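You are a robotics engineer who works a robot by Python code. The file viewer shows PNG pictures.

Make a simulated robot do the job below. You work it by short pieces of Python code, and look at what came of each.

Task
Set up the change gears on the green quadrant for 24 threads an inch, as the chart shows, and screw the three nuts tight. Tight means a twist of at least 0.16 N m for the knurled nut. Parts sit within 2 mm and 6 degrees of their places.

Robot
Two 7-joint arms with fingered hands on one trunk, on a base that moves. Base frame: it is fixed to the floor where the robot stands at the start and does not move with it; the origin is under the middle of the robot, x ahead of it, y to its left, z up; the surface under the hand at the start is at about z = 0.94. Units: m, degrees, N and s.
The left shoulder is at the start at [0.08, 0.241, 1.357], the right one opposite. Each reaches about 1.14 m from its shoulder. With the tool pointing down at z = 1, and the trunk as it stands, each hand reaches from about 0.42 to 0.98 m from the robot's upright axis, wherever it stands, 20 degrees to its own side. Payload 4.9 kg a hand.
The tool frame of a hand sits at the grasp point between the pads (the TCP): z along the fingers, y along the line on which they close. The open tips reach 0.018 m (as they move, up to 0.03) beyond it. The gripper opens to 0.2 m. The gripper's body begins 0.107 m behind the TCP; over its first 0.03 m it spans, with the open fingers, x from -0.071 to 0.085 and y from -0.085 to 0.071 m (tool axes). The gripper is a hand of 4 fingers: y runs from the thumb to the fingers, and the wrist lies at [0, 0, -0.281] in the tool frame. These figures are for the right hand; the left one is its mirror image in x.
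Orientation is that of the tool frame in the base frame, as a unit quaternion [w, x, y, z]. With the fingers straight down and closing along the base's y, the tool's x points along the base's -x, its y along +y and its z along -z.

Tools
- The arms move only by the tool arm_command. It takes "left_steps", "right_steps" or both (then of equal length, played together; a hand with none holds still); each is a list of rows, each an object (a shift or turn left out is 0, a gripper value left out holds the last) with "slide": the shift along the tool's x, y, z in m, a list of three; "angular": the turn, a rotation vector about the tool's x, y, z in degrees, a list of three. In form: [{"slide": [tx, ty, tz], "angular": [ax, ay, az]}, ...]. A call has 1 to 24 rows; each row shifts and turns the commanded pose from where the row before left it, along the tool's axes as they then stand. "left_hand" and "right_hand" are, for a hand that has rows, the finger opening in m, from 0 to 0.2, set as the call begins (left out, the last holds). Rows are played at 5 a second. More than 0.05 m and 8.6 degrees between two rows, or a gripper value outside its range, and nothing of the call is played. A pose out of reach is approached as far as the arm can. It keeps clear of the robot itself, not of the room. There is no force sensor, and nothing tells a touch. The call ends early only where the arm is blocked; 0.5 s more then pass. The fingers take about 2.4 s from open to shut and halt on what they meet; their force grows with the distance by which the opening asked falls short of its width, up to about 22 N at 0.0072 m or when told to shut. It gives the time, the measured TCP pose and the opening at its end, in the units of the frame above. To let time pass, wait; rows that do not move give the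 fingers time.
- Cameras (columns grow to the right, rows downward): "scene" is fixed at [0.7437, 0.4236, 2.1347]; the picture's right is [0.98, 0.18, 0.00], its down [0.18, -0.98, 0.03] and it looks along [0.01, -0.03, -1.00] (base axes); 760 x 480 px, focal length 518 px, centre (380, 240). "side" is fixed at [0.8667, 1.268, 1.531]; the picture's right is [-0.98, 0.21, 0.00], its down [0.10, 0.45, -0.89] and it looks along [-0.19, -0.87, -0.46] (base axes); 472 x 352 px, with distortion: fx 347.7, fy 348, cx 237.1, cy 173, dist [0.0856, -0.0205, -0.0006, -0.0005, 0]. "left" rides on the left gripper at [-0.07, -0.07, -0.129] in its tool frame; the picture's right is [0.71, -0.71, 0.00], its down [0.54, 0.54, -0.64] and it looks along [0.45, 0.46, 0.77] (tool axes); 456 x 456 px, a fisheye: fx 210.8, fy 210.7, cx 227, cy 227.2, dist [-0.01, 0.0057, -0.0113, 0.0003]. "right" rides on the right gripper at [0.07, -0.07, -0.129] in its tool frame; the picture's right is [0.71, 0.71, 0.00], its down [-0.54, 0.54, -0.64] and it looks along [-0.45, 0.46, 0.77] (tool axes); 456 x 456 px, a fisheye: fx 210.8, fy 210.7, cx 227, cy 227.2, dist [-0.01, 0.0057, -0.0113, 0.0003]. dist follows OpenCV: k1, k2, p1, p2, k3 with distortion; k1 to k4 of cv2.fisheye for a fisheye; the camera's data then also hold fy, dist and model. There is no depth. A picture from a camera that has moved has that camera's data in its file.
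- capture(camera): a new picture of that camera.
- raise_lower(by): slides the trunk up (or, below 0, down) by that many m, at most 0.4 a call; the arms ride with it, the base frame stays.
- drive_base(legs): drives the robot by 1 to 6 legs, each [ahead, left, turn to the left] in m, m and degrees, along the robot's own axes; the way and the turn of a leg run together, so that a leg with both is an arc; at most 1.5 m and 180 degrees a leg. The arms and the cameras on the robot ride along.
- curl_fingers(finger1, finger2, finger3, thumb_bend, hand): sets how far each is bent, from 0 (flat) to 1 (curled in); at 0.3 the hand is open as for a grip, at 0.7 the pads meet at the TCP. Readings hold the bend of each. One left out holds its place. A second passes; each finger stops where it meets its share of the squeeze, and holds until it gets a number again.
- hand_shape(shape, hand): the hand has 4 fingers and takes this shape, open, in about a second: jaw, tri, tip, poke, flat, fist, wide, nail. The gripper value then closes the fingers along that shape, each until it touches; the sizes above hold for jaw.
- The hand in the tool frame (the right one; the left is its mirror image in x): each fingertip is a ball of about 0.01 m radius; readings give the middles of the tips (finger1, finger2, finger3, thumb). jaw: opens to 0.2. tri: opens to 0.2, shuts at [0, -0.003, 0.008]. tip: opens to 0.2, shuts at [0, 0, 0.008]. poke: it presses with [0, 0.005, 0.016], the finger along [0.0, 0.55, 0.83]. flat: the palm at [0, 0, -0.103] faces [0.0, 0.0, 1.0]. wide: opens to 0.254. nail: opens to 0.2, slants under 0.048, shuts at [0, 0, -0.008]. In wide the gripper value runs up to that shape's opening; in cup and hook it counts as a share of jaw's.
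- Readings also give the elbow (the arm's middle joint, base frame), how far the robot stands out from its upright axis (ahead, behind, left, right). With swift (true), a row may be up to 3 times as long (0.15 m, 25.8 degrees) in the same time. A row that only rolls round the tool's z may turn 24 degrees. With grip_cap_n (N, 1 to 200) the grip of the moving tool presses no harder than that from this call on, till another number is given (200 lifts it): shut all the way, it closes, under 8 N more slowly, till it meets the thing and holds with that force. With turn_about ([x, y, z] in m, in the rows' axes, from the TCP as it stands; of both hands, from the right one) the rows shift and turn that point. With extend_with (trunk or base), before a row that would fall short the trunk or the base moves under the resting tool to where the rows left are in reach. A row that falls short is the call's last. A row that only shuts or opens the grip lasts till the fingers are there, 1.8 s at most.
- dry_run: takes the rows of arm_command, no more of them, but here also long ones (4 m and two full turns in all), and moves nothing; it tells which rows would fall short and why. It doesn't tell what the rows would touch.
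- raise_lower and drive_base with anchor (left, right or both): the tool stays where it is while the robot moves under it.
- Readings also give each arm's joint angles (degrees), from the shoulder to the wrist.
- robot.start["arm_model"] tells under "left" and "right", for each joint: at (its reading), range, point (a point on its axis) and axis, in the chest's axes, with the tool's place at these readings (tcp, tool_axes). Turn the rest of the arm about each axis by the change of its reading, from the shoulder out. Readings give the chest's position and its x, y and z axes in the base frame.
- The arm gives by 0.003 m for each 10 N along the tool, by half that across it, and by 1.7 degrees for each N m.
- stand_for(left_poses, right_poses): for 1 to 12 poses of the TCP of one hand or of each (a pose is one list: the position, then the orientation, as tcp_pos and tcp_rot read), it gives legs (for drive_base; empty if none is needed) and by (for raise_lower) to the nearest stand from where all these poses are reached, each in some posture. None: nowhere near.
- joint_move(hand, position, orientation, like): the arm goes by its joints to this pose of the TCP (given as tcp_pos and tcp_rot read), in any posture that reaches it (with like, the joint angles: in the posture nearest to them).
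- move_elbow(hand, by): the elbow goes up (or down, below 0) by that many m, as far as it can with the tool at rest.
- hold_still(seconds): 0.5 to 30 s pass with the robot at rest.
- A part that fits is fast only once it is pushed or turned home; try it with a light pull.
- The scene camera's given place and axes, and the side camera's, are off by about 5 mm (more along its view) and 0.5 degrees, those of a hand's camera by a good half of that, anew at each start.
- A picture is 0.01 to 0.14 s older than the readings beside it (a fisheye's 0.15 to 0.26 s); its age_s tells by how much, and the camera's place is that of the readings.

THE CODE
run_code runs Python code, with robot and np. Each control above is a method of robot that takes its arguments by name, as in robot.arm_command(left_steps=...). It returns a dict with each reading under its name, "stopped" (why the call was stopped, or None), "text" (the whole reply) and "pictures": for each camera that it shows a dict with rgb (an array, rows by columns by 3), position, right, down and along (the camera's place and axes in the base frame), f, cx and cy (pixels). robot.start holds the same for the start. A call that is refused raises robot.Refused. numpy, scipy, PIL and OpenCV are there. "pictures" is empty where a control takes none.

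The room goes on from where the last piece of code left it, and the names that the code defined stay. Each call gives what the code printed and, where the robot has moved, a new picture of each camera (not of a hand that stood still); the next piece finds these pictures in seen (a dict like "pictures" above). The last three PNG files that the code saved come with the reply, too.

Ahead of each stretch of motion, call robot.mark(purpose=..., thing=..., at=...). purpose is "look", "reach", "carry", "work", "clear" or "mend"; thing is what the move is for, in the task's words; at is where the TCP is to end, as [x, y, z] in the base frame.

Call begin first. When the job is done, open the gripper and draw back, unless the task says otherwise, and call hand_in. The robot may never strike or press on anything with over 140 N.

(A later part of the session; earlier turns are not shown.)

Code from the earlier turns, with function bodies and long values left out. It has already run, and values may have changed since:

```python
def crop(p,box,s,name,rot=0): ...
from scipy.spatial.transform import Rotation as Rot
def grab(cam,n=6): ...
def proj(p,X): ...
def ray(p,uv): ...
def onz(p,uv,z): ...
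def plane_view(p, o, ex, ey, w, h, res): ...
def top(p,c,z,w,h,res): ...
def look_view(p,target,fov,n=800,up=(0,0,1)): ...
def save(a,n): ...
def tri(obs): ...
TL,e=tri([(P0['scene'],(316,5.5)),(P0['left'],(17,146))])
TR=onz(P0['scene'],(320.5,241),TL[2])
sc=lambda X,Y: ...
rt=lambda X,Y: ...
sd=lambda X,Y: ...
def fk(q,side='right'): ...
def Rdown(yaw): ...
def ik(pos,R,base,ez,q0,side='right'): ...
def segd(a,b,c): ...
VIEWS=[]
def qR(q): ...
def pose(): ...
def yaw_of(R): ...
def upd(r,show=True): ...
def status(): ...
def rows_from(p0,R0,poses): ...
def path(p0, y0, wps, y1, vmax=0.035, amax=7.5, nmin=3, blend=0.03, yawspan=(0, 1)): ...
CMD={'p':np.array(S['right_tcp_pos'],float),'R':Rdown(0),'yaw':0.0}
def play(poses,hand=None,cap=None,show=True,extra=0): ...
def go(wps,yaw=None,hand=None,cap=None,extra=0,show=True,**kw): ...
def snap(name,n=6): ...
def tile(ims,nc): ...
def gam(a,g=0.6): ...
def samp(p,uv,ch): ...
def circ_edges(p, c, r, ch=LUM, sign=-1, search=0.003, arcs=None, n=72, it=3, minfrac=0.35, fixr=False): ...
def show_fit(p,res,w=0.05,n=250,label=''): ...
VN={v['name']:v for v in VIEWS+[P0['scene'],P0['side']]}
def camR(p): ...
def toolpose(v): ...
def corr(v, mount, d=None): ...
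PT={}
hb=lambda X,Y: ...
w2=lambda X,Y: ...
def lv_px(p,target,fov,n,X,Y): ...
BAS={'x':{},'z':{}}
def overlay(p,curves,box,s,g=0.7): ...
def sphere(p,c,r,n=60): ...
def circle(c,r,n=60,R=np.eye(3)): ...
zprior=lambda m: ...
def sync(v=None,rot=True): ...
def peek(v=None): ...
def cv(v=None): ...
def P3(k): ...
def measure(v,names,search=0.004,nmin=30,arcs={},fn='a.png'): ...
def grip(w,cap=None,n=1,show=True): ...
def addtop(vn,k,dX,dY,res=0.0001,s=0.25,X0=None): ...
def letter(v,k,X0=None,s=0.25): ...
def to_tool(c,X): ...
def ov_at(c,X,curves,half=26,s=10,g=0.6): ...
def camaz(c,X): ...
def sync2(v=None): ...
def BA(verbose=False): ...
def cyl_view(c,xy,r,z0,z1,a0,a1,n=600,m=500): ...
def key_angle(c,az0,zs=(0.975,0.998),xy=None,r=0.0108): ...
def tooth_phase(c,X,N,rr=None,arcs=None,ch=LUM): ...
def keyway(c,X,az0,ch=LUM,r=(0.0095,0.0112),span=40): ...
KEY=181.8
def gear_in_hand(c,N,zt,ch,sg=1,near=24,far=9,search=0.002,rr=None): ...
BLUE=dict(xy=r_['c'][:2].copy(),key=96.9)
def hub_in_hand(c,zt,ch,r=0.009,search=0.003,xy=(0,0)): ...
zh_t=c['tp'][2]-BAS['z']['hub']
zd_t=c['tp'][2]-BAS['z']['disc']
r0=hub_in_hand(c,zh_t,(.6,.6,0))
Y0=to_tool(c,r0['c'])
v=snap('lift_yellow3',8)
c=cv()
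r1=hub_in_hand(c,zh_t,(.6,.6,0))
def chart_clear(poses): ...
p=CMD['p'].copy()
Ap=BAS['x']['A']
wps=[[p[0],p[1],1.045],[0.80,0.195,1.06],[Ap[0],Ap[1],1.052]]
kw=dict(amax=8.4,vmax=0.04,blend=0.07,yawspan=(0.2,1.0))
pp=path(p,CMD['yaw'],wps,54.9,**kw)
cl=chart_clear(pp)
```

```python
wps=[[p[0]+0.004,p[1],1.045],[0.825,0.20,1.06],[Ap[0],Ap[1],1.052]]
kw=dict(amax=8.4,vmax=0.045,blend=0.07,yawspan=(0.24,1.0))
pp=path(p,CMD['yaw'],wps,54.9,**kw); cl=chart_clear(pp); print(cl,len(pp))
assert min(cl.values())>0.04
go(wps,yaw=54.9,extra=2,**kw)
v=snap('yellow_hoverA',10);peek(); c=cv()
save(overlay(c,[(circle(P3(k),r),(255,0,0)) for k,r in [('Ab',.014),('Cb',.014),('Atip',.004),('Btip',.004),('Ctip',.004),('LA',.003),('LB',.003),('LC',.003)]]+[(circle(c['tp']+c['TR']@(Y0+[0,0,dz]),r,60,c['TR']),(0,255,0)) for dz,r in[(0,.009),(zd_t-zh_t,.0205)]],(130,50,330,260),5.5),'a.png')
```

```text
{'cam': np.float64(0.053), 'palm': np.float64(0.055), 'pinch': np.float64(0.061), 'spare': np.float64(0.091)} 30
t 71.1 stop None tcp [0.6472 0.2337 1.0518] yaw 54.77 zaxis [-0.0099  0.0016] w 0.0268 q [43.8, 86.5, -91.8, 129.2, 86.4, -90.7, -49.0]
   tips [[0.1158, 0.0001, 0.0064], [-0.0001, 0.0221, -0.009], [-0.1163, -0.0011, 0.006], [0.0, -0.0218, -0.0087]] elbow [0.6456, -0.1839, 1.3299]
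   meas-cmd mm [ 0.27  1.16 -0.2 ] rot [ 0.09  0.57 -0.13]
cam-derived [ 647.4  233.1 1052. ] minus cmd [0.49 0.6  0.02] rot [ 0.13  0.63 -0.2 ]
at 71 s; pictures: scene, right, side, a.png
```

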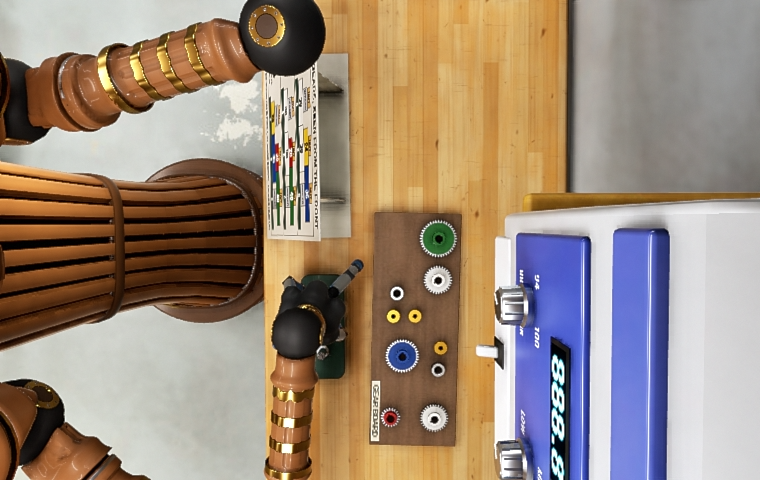

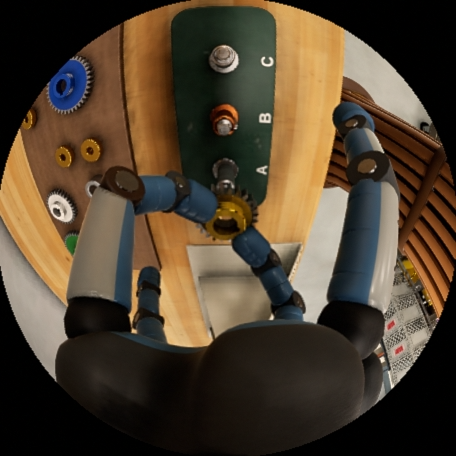

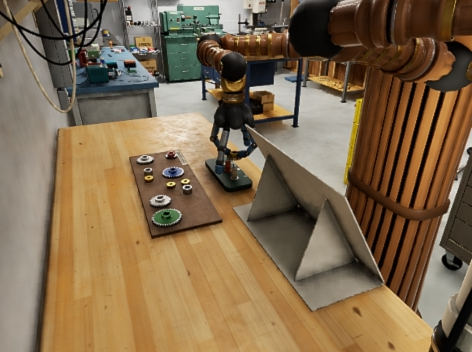

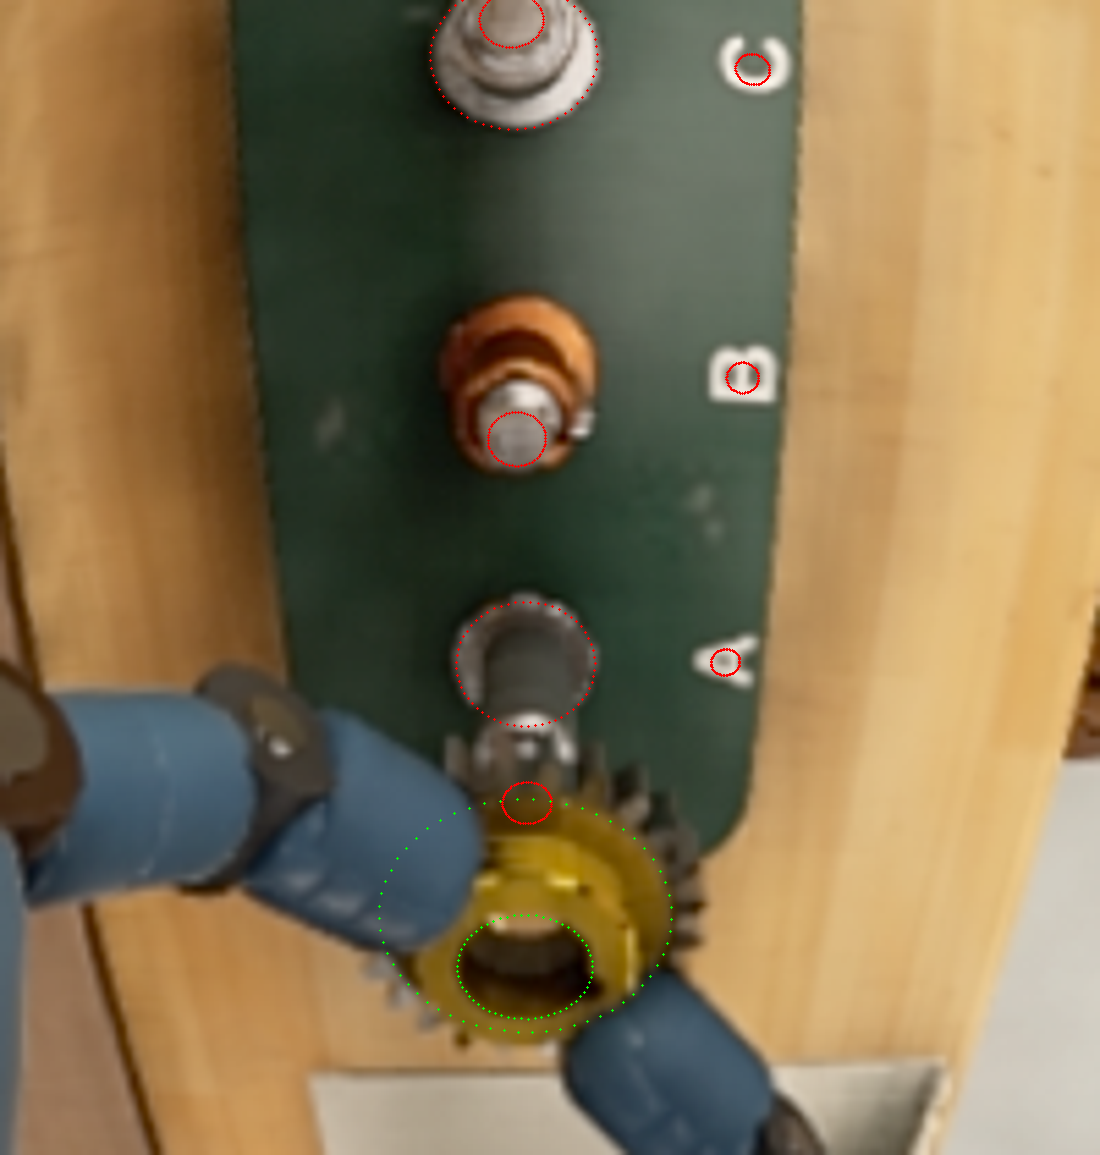

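```python
def tipfit(v,k,arcs=None):
    c=cv(v); az=camaz(c,P3(k))
    r_=circ_edges(c,P3(k),0.0045,(1,0,0),-1,search=0.0015,arcs=arcs or [(az+80,az+280)])
    return r_
for k in ['LA','LB','LC']: print(k,np.round((letter(v,k)-P3(k))*1e3,2))
measure(v,['Ab','Cb','n1','n2'],search=0.002,arcs={'Ab':[(170,390)],'Cb':[(-30,230)]},fn=None)
BA(True); c=cv()
save(gam(tile([top(c,P3(k),P3(k)[2],0.04,0.04,0.0001) for k in['Btip','Ctip']]+[top(c,P3('Btip'),1.002,0.04,0.04,0.0001)],3),0.8),'a.png')
r1=hub_in_hand(c,zh_t,(.6,.6,0)); Y1=to_tool(c,r1['c']); print(np.round(Y1*1e3,2),r1['r'],r1['n'])
Xd=c['tp']+c['TR']@(Y1+[0,0,zd_t-zh_t]); r2=circ_edges(c,Xd,0.0205,(.5,.5,-1),-1,search=0.002,arcs=[(150,290),(20,60)]); print(np.round(to_tool(c,r2['c'])*1e3,2),r2['r'],r2['n'])
print(tooth_phase(c,Xd,24,arcs=[(170,260),(10,60)]))
```

```text
LA [-0.8  -0.64  0.  ]
LB [-0.04 -0.49  0.  ]
LC [-0.4  -0.66  0.  ]
Ab d [ 0.  -0.5] r 14.3 33 0.25 True
Cb d [-0.4 -0.4] r 13.6 45 0.19 True
n1 d [-0.9 -0.5] r 14.8 70 0.27 True
n2 d [-1.5 -0.6] r 14.7 38 0.23 True
mount mm [ 1.07  0.24 -0.27] deg [-0.18  0.01 -0.4 ] sd [0.5  0.51 0.49] [0.08 0.07 0.1 ] rms 0.49
{'A': [647.0, 232.4], 'B': [658.7, 173.2], 'C': [669.6, 114.1], 'LA': [606.5, 225.0], 'LB': [617.9, 166.2], 'LC': [629.2, 107.3], 'blue': [849.9, 134.0], 'bush': [923.2, 229.6], 'c1': [729.4, 447.3], 'c2': [926.1, 478.4], 'c3': [1009.2, -52.3], 'c4': [813.0, -82.2], 'green': [882.7, 414.3], 'n1': [813.2, 222.1], 'n2': [861.4, 231.3], 'n3': [932.5, 169.9], 'redH': [848.4, -8.7], 'sp1': [811.6, 275.7], 'sp2': [934.9, 120.5], 'w1': [898.4, 321.6], 'w2': [947.3, 7.2], 'yellowH': [793.8, 386.4]}
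{'brd': (950.6, 1.1), 'bush': (995.9, 0.7), 'col': (966.5, 0.7), 'disc': (964.0, 0.7), 'hub': (973.7, 0.7), 'nut': (967.2, 0.7), 'plate': (964.3, 0.8), 'sp': (973.4, 0.6), 'tip': (1019.9, 0.7)}
  grip_yellow [-0.01  0.39 -0.65] [ 0.02  0.   -0.  ]
  still_yellow [0.54 0.36 0.04] [ 0.01 -0.01 -0.  ]
  low_yellow2 [-0.56 -0.15 -0.48] [0.   0.01 0.01]
  grip_yellow2 [ 0.44  0.1  -0.97] [0.03 0.   0.02]
  nail_yellow [ 0.03  0.8  -0.52] [ 0.06 -0.03 -0.05]
  nail_low [-0.71 -0.43 -0.96] [ 0.02  0.01 -0.  ]
  grip_yellow3 [ 1.02  0.08 -0.02] [ 0.01 -0.    0.02]
  yellow_hoverA [0.23 0.26 0.24] [ 0.01 -0.03 -0.04]
[  0.55  -0.48 -10.27] 0.009098227700779556 53
[ 0.87 -1.14 -0.55] 0.02040001215127674 25
(8.76, 4.3)
at 71 s; pictures: a.png
```

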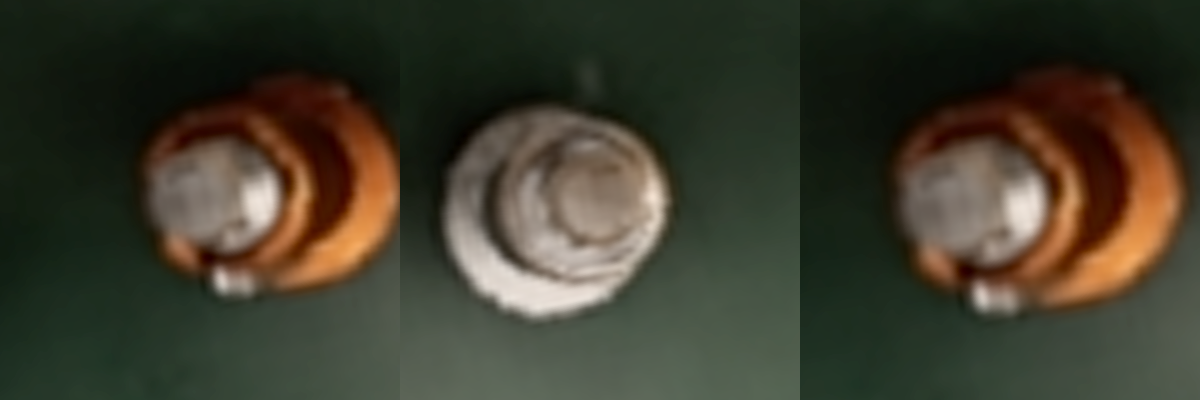

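```python
VN.update({w['name']:w for w in VIEWS})
addtop('yellow_hoverA','Btip',-6,0);addtop('yellow_hoverA','Ctip',-3,-2)
BA(); sync2()
offY=np.array([0.65,-0.65,9.7])*1e-3
def quad(v,lets=('LA','LB','LC'),cols=(),others=()):
    for k in lets: letter(v,k); letter(v,k,onz(cv(v),PT[v['name'],k][0],BAS['z']['plate']))
    if cols or others:
        c=cv(v); measure(v,list(cols)+list(others),search=0.0025,arcs={k:[(camaz(c,P3(k))-115,camaz(c,P3(k))+115)] for k in cols},fn=None,nmin=25)
    BA(); return cv(v)
tgt=np.r_[BAS['x']['A'],1.011]-Rdown(54.9)@offY
go(tgt,yaw=54.9,vmax=0.012,extra=2)
v=snap('yellow_aboveA',8); c=quad(v,cols=('Ab','Cb'),others=('n1',))
r1=hub_in_hand(c,zh_t,(.6,.6,0)); print(np.round(to_tool(c,r1['c'])*1e3,2),r1['n'])
e=c['tp']+c['TR']@offY; print('bore',np.round(e*1e3,2),'A',np.round(BAS['x']['A']*1e3,2)); sync2()
save(overlay(c,[(circle(P3(k),r),(255,0,0)) for k,r in [('Ab',.014),('Atip',.004),('Btip',.004)]]+[(circle(c['tp']+c['TR']@(Y0+[0,0,dz]),r,60,c['TR']),(0,255,0)) for dz,r in[(0,.009),(zd_t-zh_t,.0205)]],(160,100,300,260),7),'a.png')
```

```text
mount mm [ 1.23  0.29 -0.27] deg [-0.17 -0.03 -0.4 ] sd [0.49 0.5  0.49] [0.07 0.07 0.1 ] rms 0.5
  nail_low [-0.71 -0.43 -0.97] [ 0.02  0.01 -0.01]
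  grip_yellow3 [ 1.01  0.08 -0.03] [ 0.01 -0.    0.02]
  yellow_hoverA [0.19 0.09 0.26] [ 0.07 -0.05 -0.04]
big start Atip [0.59 1.51]
BA pose [ 647.6  233.2 1052.3] minus cmd [0.68 0.69 0.29] rot [ 0.21  0.59 -0.23]
t 72.6 stop None tcp [0.6465 0.2325 1.0222] yaw 55.03 zaxis [0.0062 0.001 ] w 0.0268 q [44.0, 84.4, -95.2, 129.4, 81.8, -89.4, -48.9]
   tips [[0.1158, 0.0001, 0.0064], [-0.0001, 0.0221, -0.009], [-0.1163, -0.0011, 0.006], [0.0, -0.0218, -0.0087]] elbow [0.643, -0.185, 1.3117]
   meas-cmd mm [-0.31 -0.83  1.5 ] rot [ 0.06 -0.36  0.13]
Ab d [ 0.3 -1.3] r 13.8 31 0.27 True
Cb d [-0.4 -0.5] r 13.6 33 0.22 True
n1 d [-0.8 -0. ] r 14.7 50 0.26 True
mount mm [ 1.14  0.24 -0.27] deg [-0.17 -0.03 -0.41] sd [0.45 0.46 0.49] [0.07 0.06 0.1 ] rms 0.72
  grip_yellow3 [ 1.01  0.07 -0.04] [ 0.01 -0.    0.02]
  yellow_hoverA [ 0.03 -0.08  0.26] [ 0.07 -0.05 -0.03]
  yellow_aboveA [0.29 0.42 0.43] [-0.01  0.01 -0.09]
big start Atip [0.54 1.52]
big yellow_aboveA LA [-3.11  0.  ]
[  0.57  -0.58 -10.27] 67
bore [ 646.21  232.52 1012.41] A [647.01 232.26]
BA pose [ 646.   233.4 1022.1] minus cmd [-0.8   0.08  1.42] rot [ 0.15 -0.28  0.1 ]
at 73 s; pictures: scene, right, side, a.png
```

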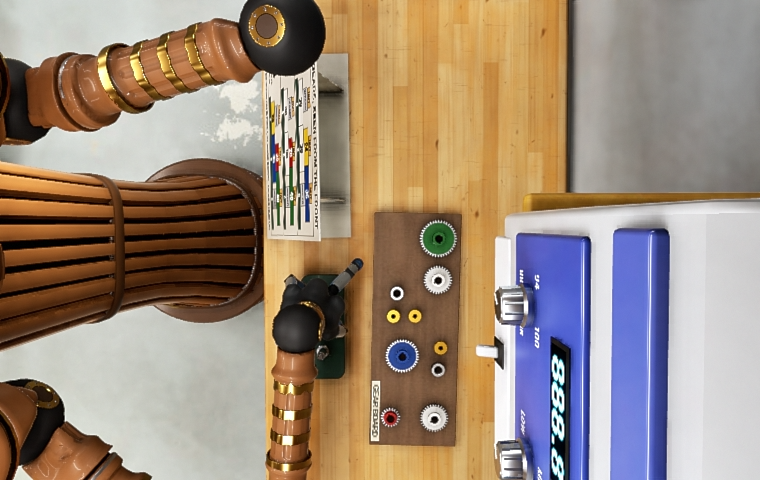

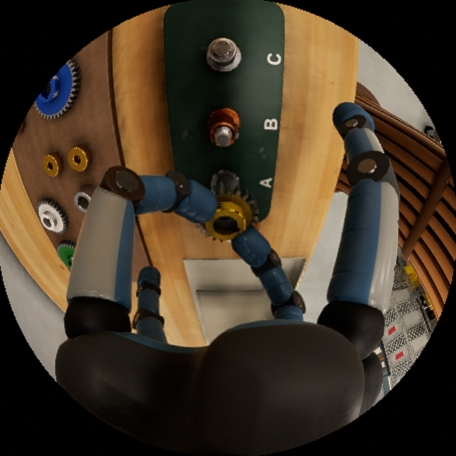

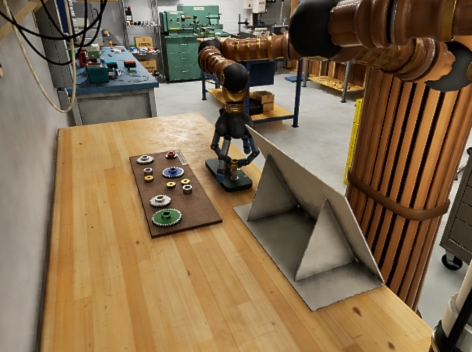

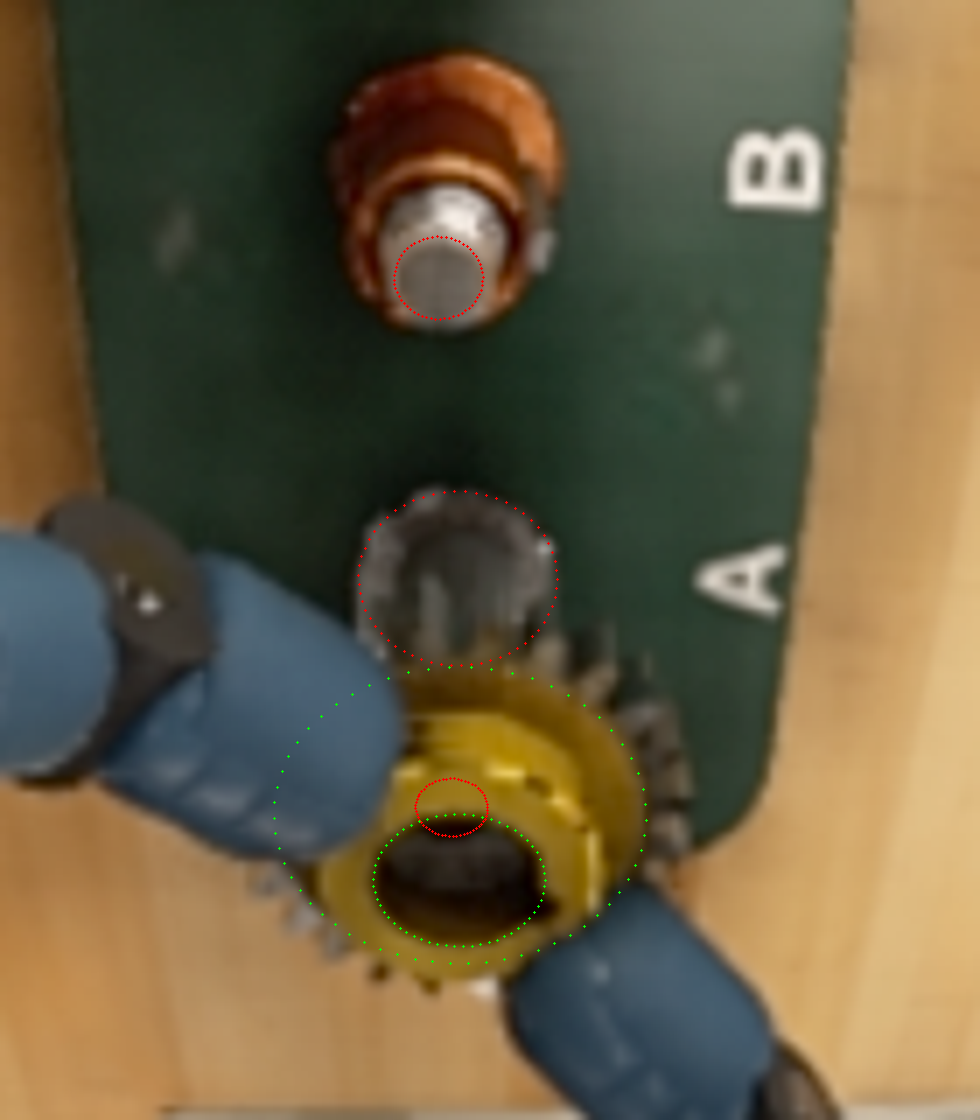

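```python
def letter(v,k,X0=None,s=0.25):
    c=cv(v); X=P3(k) if X0 is None else np.array(X0,float)
    for it in range(4):
        u=np.linspace(-1,1,61); e1=np.array([.983,.184,0]);e2=np.array([-.184,.983,0])
        Xs=X+u[:,None,None]*e1*0.0075+u[None,:,None]*e2*0.009
        uv=proj(c,Xs); B_=np.clip(samp(c,uv,(0,0,1)),0,255); R_=np.clip(samp(c,uv,(1,0,0)),1,255)
        I=(B_/255)**1.5; w=np.clip(I-np.percentile(I,25)-0.15*(I.max()-I.min()),0,None)*np.clip((B_/R_-0.62)/0.1,0,1)
        X=(Xs*w[...,None]).sum((0,1))/w.sum()
    PT[v['name'],k]=(proj(c,X),s); return X
for (vn,k) in list(PT):
    if k in('LA','LB','LC'):
        old=PT[vn,k][0]; X=letter(VN[vn],k); print(vn,k,np.round(PT[vn,k][0]-old,2),end='; ')
PT.pop(('start','Atip'))
BA(); c=cv(); e=c['tp']+c['TR']@offY; print('bore',np.round(e*1e3,2),'A',np.round(BAS['x']['A']*1e3,2))
```

```text
scene LA [ 0.07 -0.01]; start LA [-0.04  0.05]; bush_hoverB LA [-0.01 -0.04]; scene LB [ 0.08 -0.02]; start LB [-0.03  0.04]; bush_hoverB LB [-0.01 -0.03]; scene LC [ 0.07 -0.01]; start LC [-0.06  0.04]; bush_hoverB LC [-0.01 -0.05]; bush_aboveB LA [ 0.02 -0.03]; bush_aboveB LB [-0.02 -0.08]; bush_aboveB LC [-0.03 -0.05]; bush_down LA [ 0.02 -0.05]; bush_down LB [-0.01 -0.1 ]; bush_down LC [-0.03 -0.03]; bush_free LA [ 0.02 -0.08]; bush_free LB [-0.01 -0.06]; bush_free LC [-0.04 -0.04]; yellow_hoverA LA [-0.39  0.03]; yellow_hoverA LB [-0.01  0.01]; yellow_hoverA LC [-0.03 -0.  ]; yellow_aboveA LA [-3.29  0.01]; yellow_aboveA LB [0.   0.01]; yellow_aboveA LC [ 0.02 -0.02]; mount mm [ 1.14  0.23 -0.27] deg [-0.17 -0.03 -0.41] sd [0.45 0.46 0.49] [0.07 0.06 0.1 ] rms 0.48
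  grip_yellow3 [ 1.    0.08 -0.05] [ 0.01 -0.    0.02]
  yellow_hoverA [ 0.03 -0.09  0.28] [ 0.07 -0.05 -0.01]
  yellow_aboveA [0.23 0.39 0.44] [ 0.    0.01 -0.04]
bore [ 646.16  232.5  1012.43] A [647.02 232.3 ]
at 73 s; pictures: none, as the robot has not moved
```

```python
def slide(deltas,vmax=0.007,extra=2,dyaw=0,hand=None,cap=None,blend=0.002,**kw):
    # translate by the listed cumulative world shifts, keeping the commanded tilt
    p=CMD['p'].copy(); R0=CMD['R'].copy(); y0=CMD['yaw']
    if np.ndim(deltas[0])==0: deltas=[deltas]
    pp=path(p,0,[p+np.array(d) for d in deltas],dyaw,vmax=vmax,blend=blend,**kw)
    r=play([(q,Rot.from_euler('z',y,degrees=True).as_matrix()@R0) for q,y in pp],hand,cap,True,extra); CMD['yaw']=y0+dyaw
    return r
d=BAS['x']['A']-e[:2]
slide([[d[0],d[1],-0.003],[d[0],d[1],BAS['z']['col']+0.0003-e[2]]],vmax=0.006)
v=snap('yellow_down',8); c=quad(v,cols=('Cb',),others=('n1',))
r1=hub_in_hand(c,zh_t,(.6,.6,0)); print(np.round(to_tool(c,r1['c'])*1e3,2),r1['n'])
e=c['tp']+c['TR']@offY; print('bore',np.round(e*1e3,2),'A',np.round(BAS['x']['A']*1e3,2),np.round(c['tp']-CMD['p'],4))
save(overlay(c,[(circle(P3(k),r),(255,0,0)) for k,r in [('Ab',.014),('Atip',.004),('Btip',.004)]]+[(circle(c['tp']+c['TR']@(Y0+[0,0,dz]),r,60,c['TR']),(0,255,0)) for dz,r in[(0,.009),(zd_t-zh_t,.0205)]],(160,120,300,290),7),'a.png')
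```

```text
t 75.1 stop None tcp [0.6474 0.2322 0.9777] yaw 55.03 zaxis [0.0062 0.001 ] w 0.0267 q [44.0, 81.9, -100.3, 128.1, 76.7, -86.9, -49.5]
   tips [[0.1158, 0.0001, 0.0064], [-0.0001, 0.0221, -0.009], [-0.1163, -0.0011, 0.006], [0.0, -0.0218, -0.0087]] elbow [0.6418, -0.1829, 1.2892]
   meas-cmd mm [ 0.52 -1.01  1.17] rot [-0.1  -0.08  0.02]
Cb d [-0.6  0.1] r 13.9 35 0.16 True
n1 d [-0.2  0.6] r 14.9 59 0.23 True
mount mm [ 1.16  0.16 -0.27] deg [-0.17 -0.03 -0.41] sd [0.42 0.43 0.49] [0.07 0.06 0.1 ] rms 0.48
  yellow_hoverA [-0.1  -0.05  0.31] [ 0.07 -0.05 -0.01]
  yellow_aboveA [0.12 0.44 0.47] [ 0.01  0.01 -0.04]
  yellow_down [ 0.44 -0.2  -0.41] [-0.01 -0.01 -0.02]
[  0.69  -0.54 -10.27] 35
bore [647.24 232.24 967.1 ] A [646.95 232.31] [ 0.0002 -0.0001  0.0003]
at 75 s; pictures: scene, right, side, a.png
```

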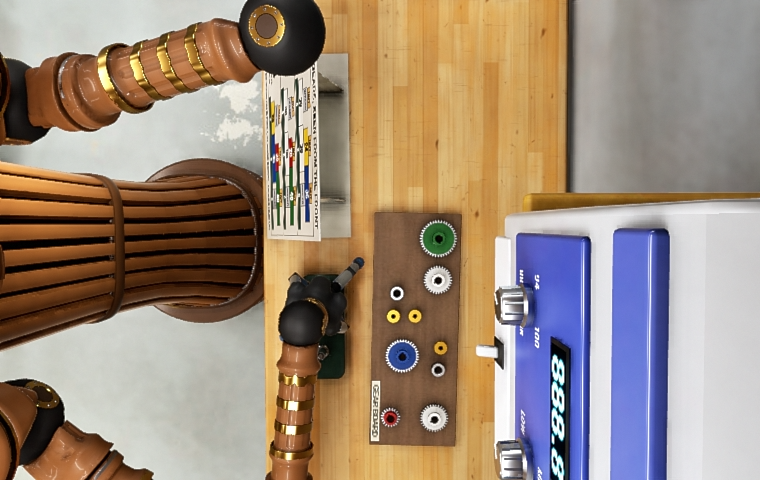

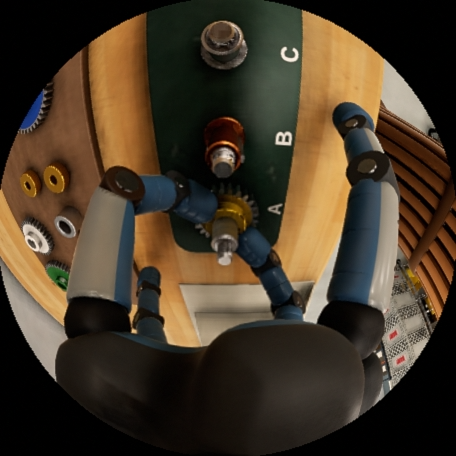

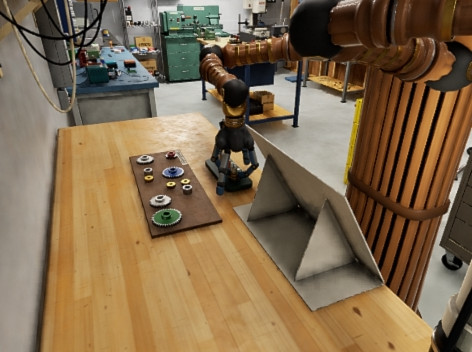

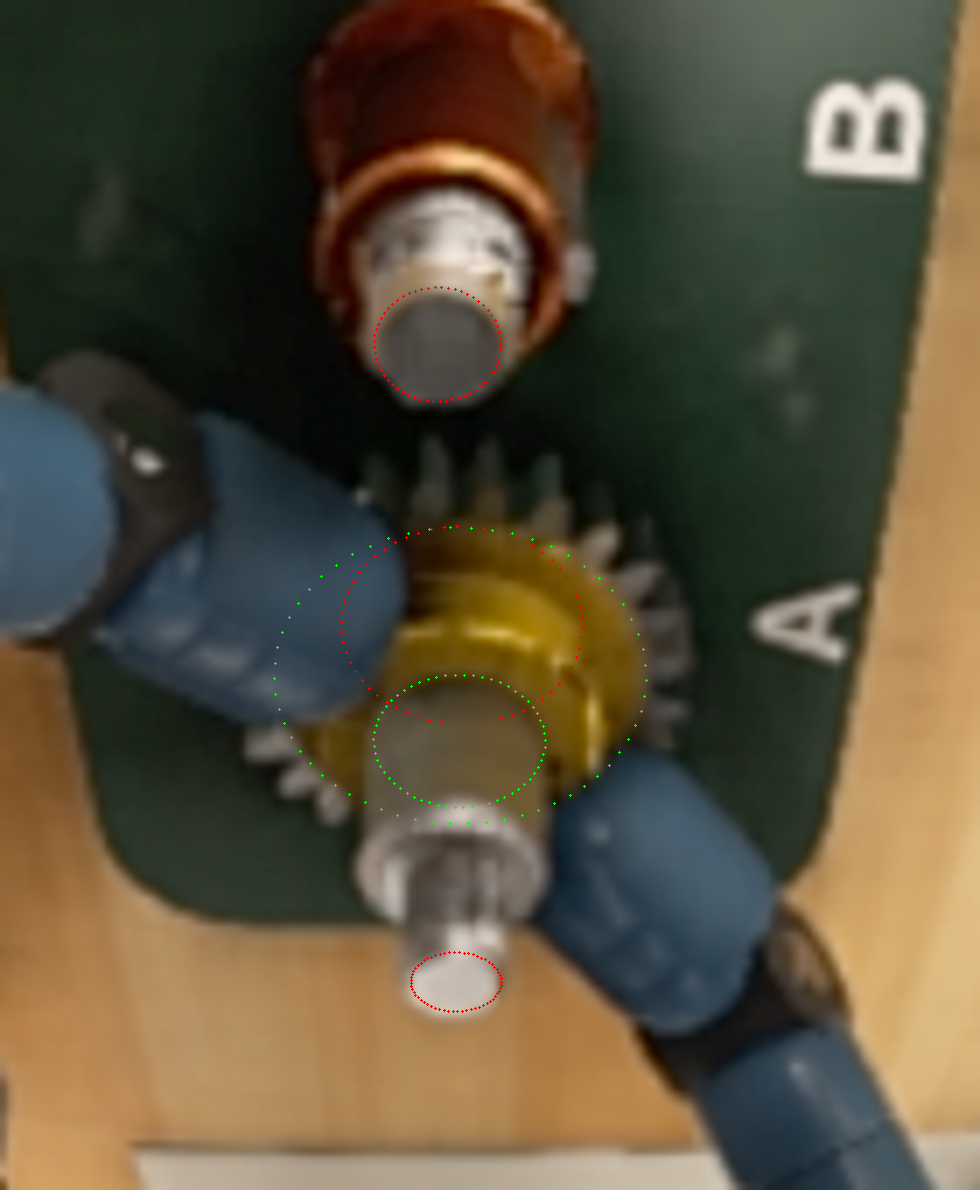

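```python
PT['yellow_down','Atip']=(np.array([160+457/7-.5,120+985/7-.5]),0.25);PT['yellow_down','Btip']=(np.array([160+438/7-.5,120+346/7-.5]),0.25)
BA(); sync2()
robot.mark(purpose='clear',thing='yellow 24 gear',at=[0.647,0.233,1.04])
grip(0.040,10,1)
p=CMD['p'].copy(); b=BLUE['xy']+np.array([0.0003,0.0002])
wps=[[p[0],p[1],1.055],[b[0],b[1],1.03],[b[0],b[1],0.982]]
kw=dict(amax=8.3,blend=0.03,yawspan=(0.2,0.88)); print(chart_clear(path(p,CMD['yaw'],wps,-30,**kw)))
robot.mark(purpose='reach',thing='blue 36 gear',at=[float(b[0]),float(b[1]),0.964])
go(wps,yaw=-30,hand=0.037,extra=2,**kw)
v=snap('nail_blue',10); c=cv()
save(overlay(c,[(circle(P3(k),r),(255,0,0)) for k,r in [('n1',.015),('n2',.015),('n3',.015),('sp1',.015),('sp2',.015),('redH',.009),('w2',.009),('w1',.009)]]+[(circle([*b,.964],.0325),(0,255,0))],(30,30,430,330),3.5),'a.png')
```

```text
mount mm [ 1.14  0.17 -0.27] deg [-0.17 -0.02 -0.41] sd [0.41 0.42 0.49] [0.06 0.06 0.1 ] rms 0.47
  yellow_hoverA [-0.11 -0.06  0.28] [ 0.08 -0.05 -0.01]
  yellow_aboveA [0.12 0.44 0.44] [ 0.01  0.01 -0.04]
  yellow_down [ 0.45 -0.21 -0.48] [-0.01 -0.01 -0.02]
BA pose [647.  233.1 976.7] minus cmd [ 0.17 -0.1   0.19] rot [-0.01  0.04 -0.04]
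t 76.6 stop None tcp [0.6474 0.2322 0.978 ] yaw 55.03 zaxis [0.0071 0.0037] w 0.0397 q [44.1, 81.9, -100.2, 128.1, 76.7, -86.9, -49.5]
   tips [[0.145, -0.0001, -0.0128], [-0.0002, 0.0296, -0.0086], [-0.1448, 0.0001, -0.0122], [-0.0003, -0.0295, -0.0083]] elbow [0.6418, -0.1829, 1.2892]
{'cam': np.float64(0.22), 'palm': np.float64(0.055), 'pinch': np.float64(0.063), 'spare': np.float64(0.097)}
t 80.7 stop None tcp [0.8501 0.136  0.9826] yaw -29.91 zaxis [ 0.0019 -0.0005] w 0.0354 q [48.9, 80.1, -93.4, 100.9, 79.3, -88.5, 2.8]
   tips [[0.1397, 0.0005, -0.0084], [-0.0002, 0.0275, -0.0071], [-0.1456, 0.0003, -0.013], [0.0, -0.028, -0.0066]] elbow [0.6183, -0.2125, 1.2824]
   meas-cmd mm [ 0.35 -0.37  0.6 ] rot [-0.03 -0.11  0.09]
at 81 s; pictures: scene, right, side, a.png
```

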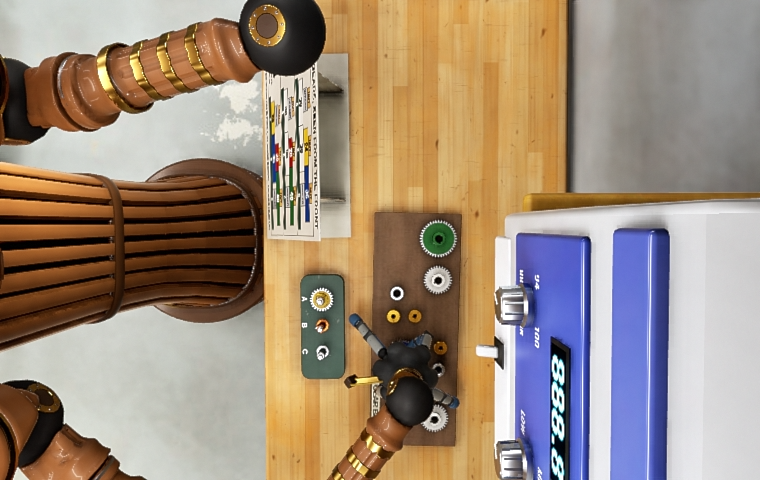

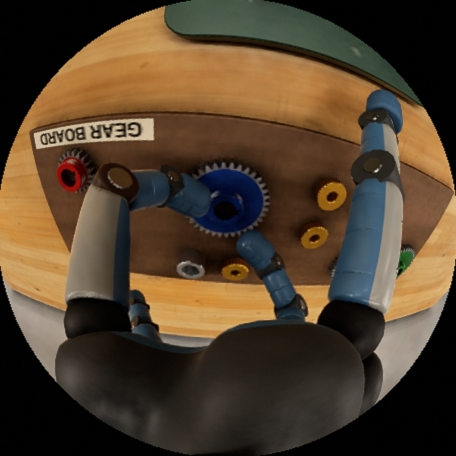

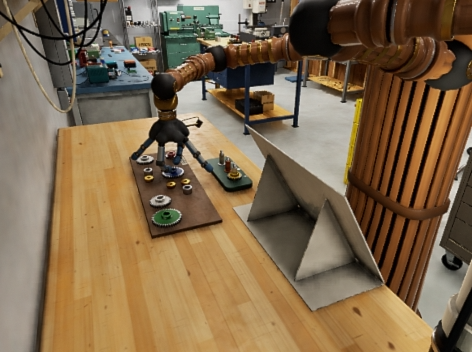

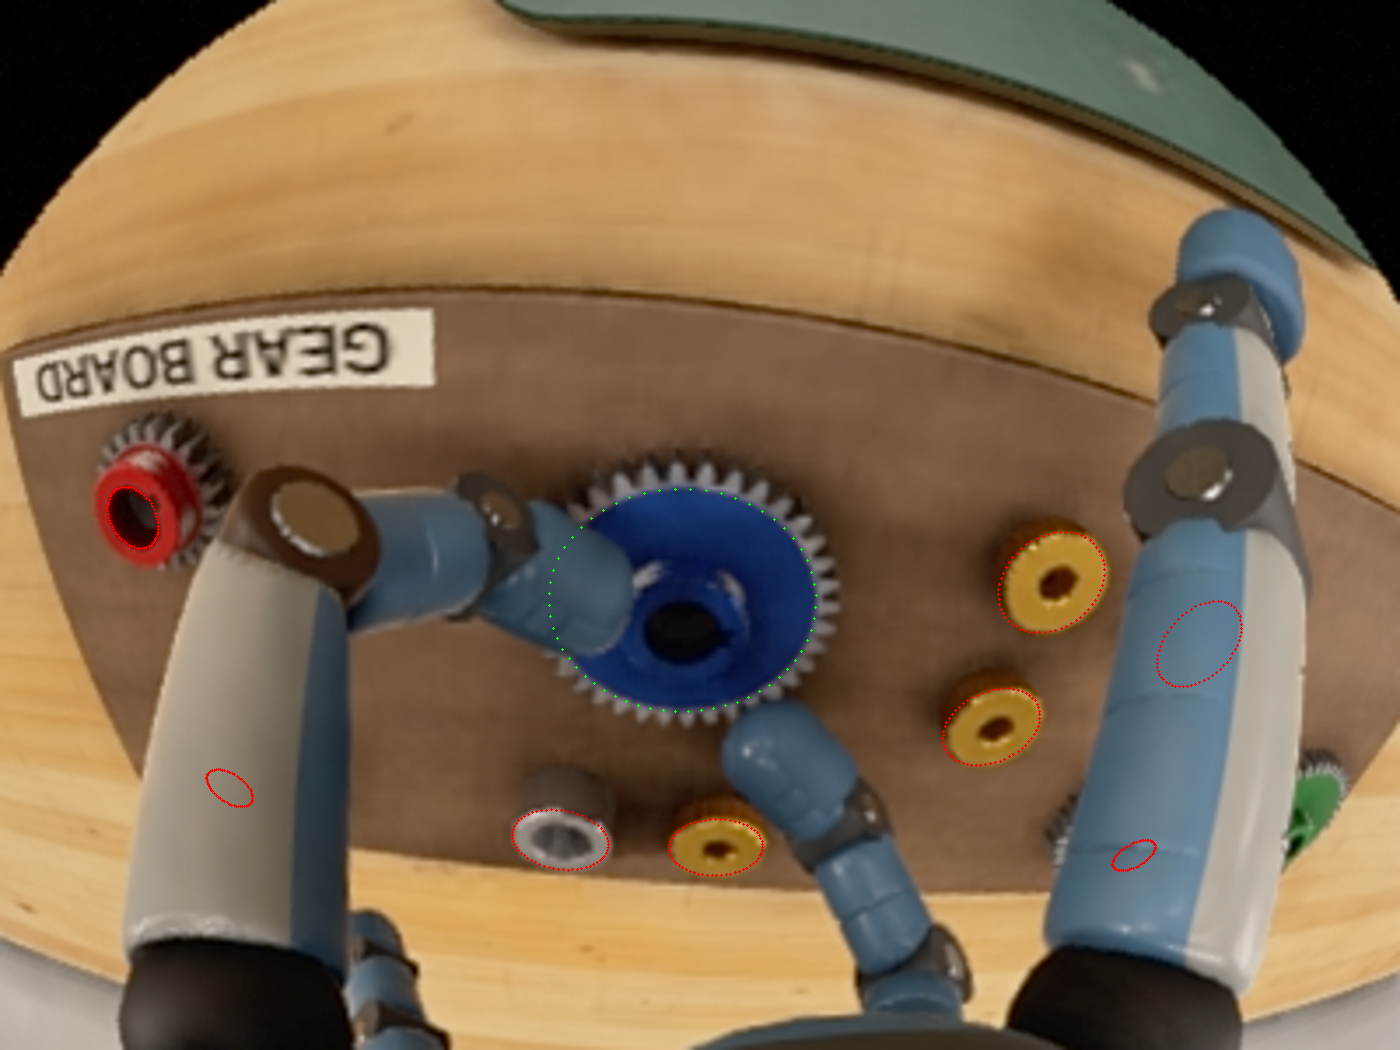

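```python
measure(v,['n1','n2','n3','sp2','redH'],search=0.002,fn=None,nmin=25)
BA(); c=cv(); sync2()
zd,zh=BAS['z']['disc'],BAS['z']['hub']
rd=circ_edges(c,[*b,zd],0.0325,(1,0,-1),1,search=0.002); rh=circ_edges(c,[*b,zh],0.009,(0,.3,.7),1,search=0.002)
print(rd['c'],rd['r'],rd['n'],rh['c'],rh['r']); b=rd['c'][:2]
print('blue teeth',tooth_phase(c,rd['c'],36,arcs=[(80,210),(290,400)]),keyway(c,rh['c'],97,(0,.3,.7)))
def scene_now(n=8):
    s=grab('scene',n); s['name']='scene_now'; return corr(s,BAS['scene'])
s=scene_now(); print('yellow teeth',tooth_phase(s,[*BAS['x']['A'],0.9768],24))
p=CMD['p']; d=b-p[:2]
slide([[d[0],d[1],-0.006],[d[0],d[1],zd-0.0004-p[2]]],vmax=0.005,blend=0.004,extra=0)
grip(0.021,12,1); upd(robot.hold_still(seconds=0.5))
v=snap('grip_blue2',10)
measure(v,['n1','n2','n3','sp2','redH'],search=0.003,fn=None,nmin=25)
BA(); c=cv(); print('grip pose',np.round(c['tp']*1e3,2),np.round(CMD['p']*1e3,2))
zh_t=c['tp'][2]-BAS['z']['hub']; zd_t=c['tp'][2]-BAS['z']['disc']
rd=circ_edges(c,[*b,zd],0.0325,(1,0,-1),1,search=0.002); B0=to_tool(c,rd['c']); print(np.round(B0*1e3,2),rd['r'],rd['n'],tooth_phase(c,rd['c'],36,arcs=[(90,205),(290,390)]),yaw_of(c['TR']))
save(overlay(c,[(circle(c['tp']+c['TR']@(B0+[0,0,dz]),r,60,c['TR']),(255,0,0)) for dz,r in[(zh_t-zd_t,.009),(0,.0325)]],(160,150,300,280),8,0.6),'a.png')
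```

```text
n1 d [-0.5  1.2] r 14.7 70 0.26 True
n2 d [-0.5  1.4] r 14.8 66 0.3 True
n3 d [-0.6  0.7] r 15.0 44 0.23 True
sp2 d [-0.   0.6] r 15.3 49 0.29 True
redH d [0.  0.3] r 9.1 68 0.11 True
mount mm [ 1.05  0.14 -0.27] deg [-0.17 -0.03 -0.42] sd [0.4  0.41 0.49] [0.06 0.06 0.09] rms 0.47
  yellow_aboveA [0.06 0.4  0.47] [ 0.01  0.01 -0.04]
  yellow_down [ 0.38 -0.23 -0.43] [-0.02 -0.01 -0.02]
  nail_blue [ 0.56 -0.68 -0.47] [ 0.01 -0.02 -0.04]
BA pose [850.  136.3 982.8] minus cmd [ 0.29 -0.07  0.81] rot [-0.01 -0.19  0.1 ]
[0.84970442 0.13558051 0.96413031] 0.032361814969561094 57 [0.84971971 0.1356324  0.97387652] 0.009223983527746718
blue teeth (7.16, 14.6) (97.6, 27.2)
yellow teeth (2.27, 32.3)
t 82.2 stop None tcp [0.8504 0.1361 0.9638] yaw -29.91 zaxis [ 0.0019 -0.0005] w 0.0356 q [48.7, 79.9, -95.0, 100.4, 78.8, -86.8, 2.7]
   tips [[0.1397, 0.0005, -0.0084], [0.0, 0.0281, -0.0075], [-0.1456, 0.0003, -0.013], [0.0, -0.028, -0.0066]] elbow [0.6206, -0.2129, 1.2788]
   meas-cmd mm [0.7  0.52 0.07] rot [-0.02  0.08 -0.01]
t 82.9 stop None tcp [0.8492 0.135  0.9633] yaw -29.91 zaxis [ 0.0019 -0.0005] w 0.0284 q [48.7, 79.9, -95.1, 100.4, 78.8, -86.8, 2.7]
   tips [[0.1397, 0.0005, -0.0084], [0.0002, 0.0238, -0.0074], [-0.1456, 0.0003, -0.013], [0.0006, -0.0232, -0.0087]] elbow [0.6227, -0.2125, 1.2774]
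t 83.4 stop None tcp [0.8503 0.136  0.9625] yaw -29.91 zaxis [ 0.0019 -0.0005] w 0.0274 q [48.7, 79.8, -95.1, 100.4, 78.7, -86.8, 2.7]
   tips [[0.1317, -0.0001, -0.0026], [0.0002, 0.0225, -0.0085], [-0.134, 0.0, -0.0035], [0.0002, -0.0221, -0.009]] elbow [0.6227, -0.2125, 1.2774]
n1 d [ 1.1 -0.4] r 14.6 51 0.27 True
n2 d [ 1.  -0.3] r 14.7 56 0.22 True
n3 d [-0.2 -0.4] r 14.6 40 0.31 True
sp2 d [ 0.3 -0.4] r 14.9 45 0.24 True
redH d [0.9 0.5] r 9.0 66 0.15 True
mount mm [ 1.16  0.1  -0.27] deg [-0.17 -0.04 -0.43] sd [0.39 0.39 0.49] [0.06 0.06 0.09] rms 0.47
  yellow_down [ 0.41 -0.16 -0.46] [-0.02 -0.01 -0.02]
  nail_blue [ 0.79 -0.64 -0.54] [ 0.01 -0.02 -0.04]
  grip_blue2 [-1.    0.03  0.32] [-0.01 -0.02  0.  ]
grip pose [850.17 136.54 962.8 ] [849.7  135.58 963.73]
[-0.07 -1.11 -1.33] 0.03236679011460831 48 (7.16, 12.6) -29.839961267719907
at 83 s; pictures: scene, right, side, a.png
```

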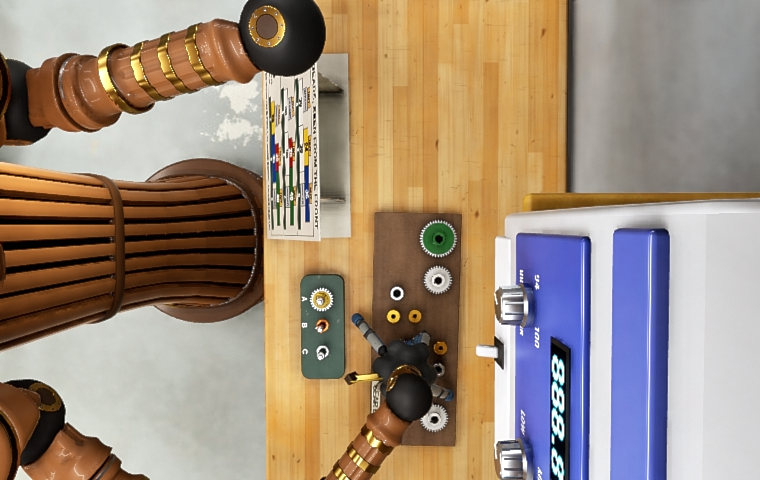

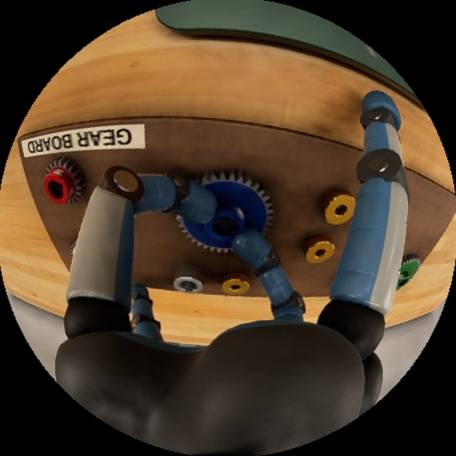

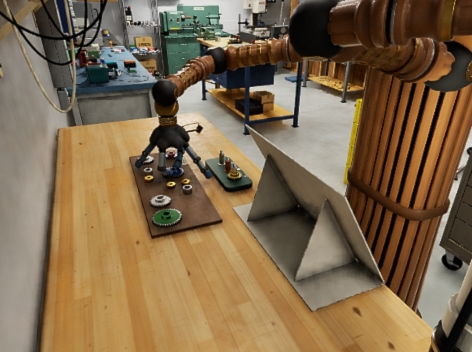

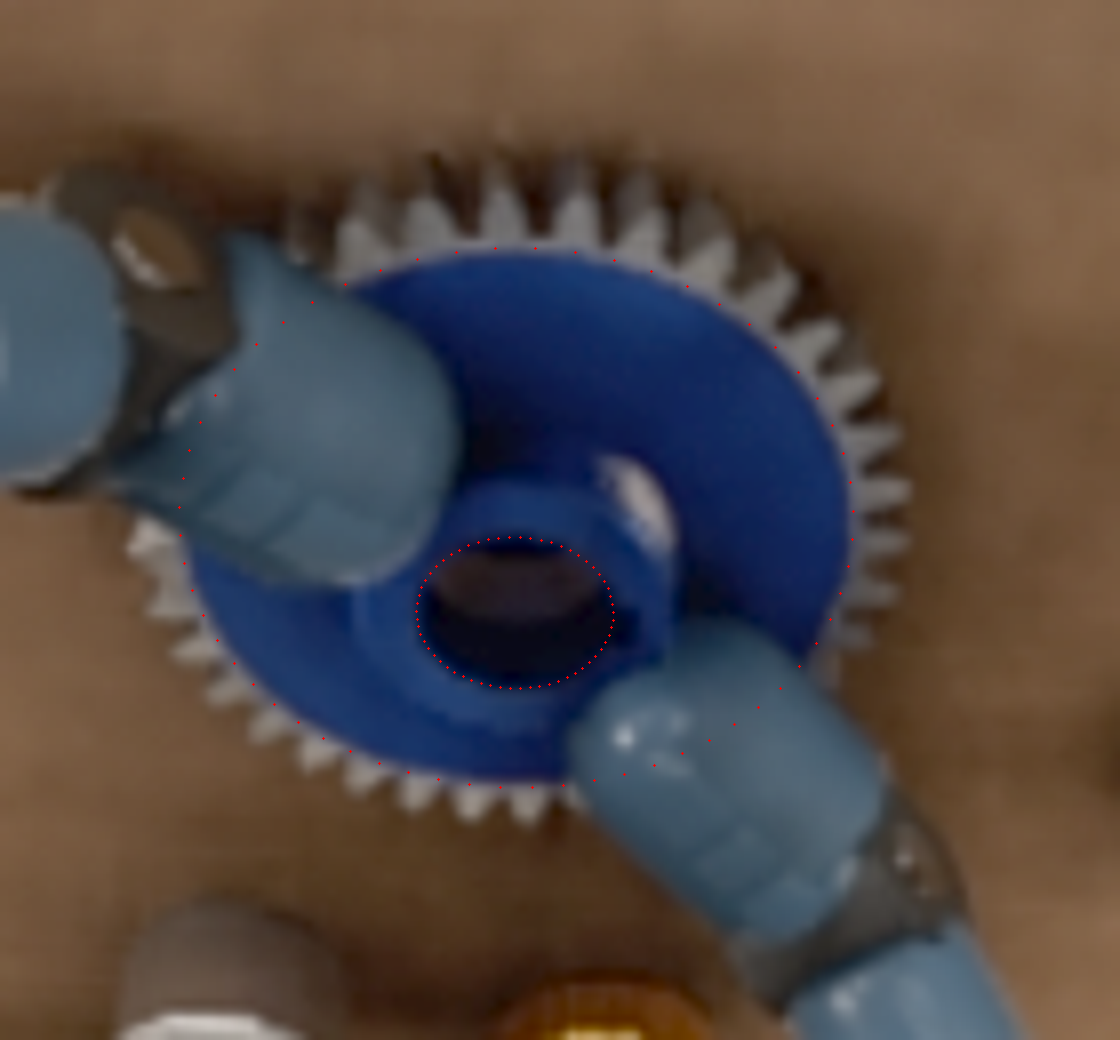

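```python
Bp=BAS['x']['B']
robot.mark(purpose='carry',thing='blue 36 gear onto the keyed bush on B',at=[float(Bp[0]),float(Bp[1]),0.975])
sync2(); p=CMD['p'].copy()
YB_=-29.84+(KEY-97.16); offB=B0+np.array([0,0,0.0103])
t=np.r_[Bp,1.042]-Rdown(YB_)@offB
wps=[[p[0],p[1],1.055],t]
kw=dict(amax=7.5,vmax=0.025,blend=0.035,yawspan=(0.22,1.0)); print(chart_clear(path(p,CMD['yaw'],wps,YB_,**kw)))
go(wps,yaw=YB_,extra=2,**kw)
v=snap('blue_hoverB',10); c=cv()
save(overlay(c,[(circle(P3(k),r),(255,0,0)) for k,r in [('Cb',.014),('Atip',.004),('Btip',.004),('Ctip',.004),('LB',.003),('LC',.003)]]+[(circle(c['tp']+c['TR']@(B0+[0,0,dz]),r,60,c['TR']),(0,255,0)) for dz,r in[(zh_t-zd_t,.009),(0,.0325)]],(140,80,320,280),6),'a.png')
```

```text
BA pose [850.2 136.5 962.8] minus cmd [ 0.47  0.96 -0.93] rot [-0.02 -0.    0.06]
{'cam': np.float64(0.258), 'palm': np.float64(0.115), 'pinch': np.float64(0.123), 'spare': np.float64(0.142)}
t 87.5 stop None tcp [0.6584 0.173  1.0503] yaw 54.77 zaxis [-0.0044 -0.0045] w 0.0213 q [52.3, 85.7, -92.1, 131.5, 85.4, -91.5, -55.1]
   tips [[0.1469, -0.0004, -0.0146], [-0.001, 0.0202, -0.008], [-0.1466, 0.0007, -0.0132], [-0.0004, -0.0192, -0.0075]] elbow [0.608, -0.2377, 1.3271]
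   meas-cmd mm [ 0.82 -0.78 -0.67] rot [-0.26  0.25 -0.03]
at 88 s; pictures: scene, right, side, a.png
```

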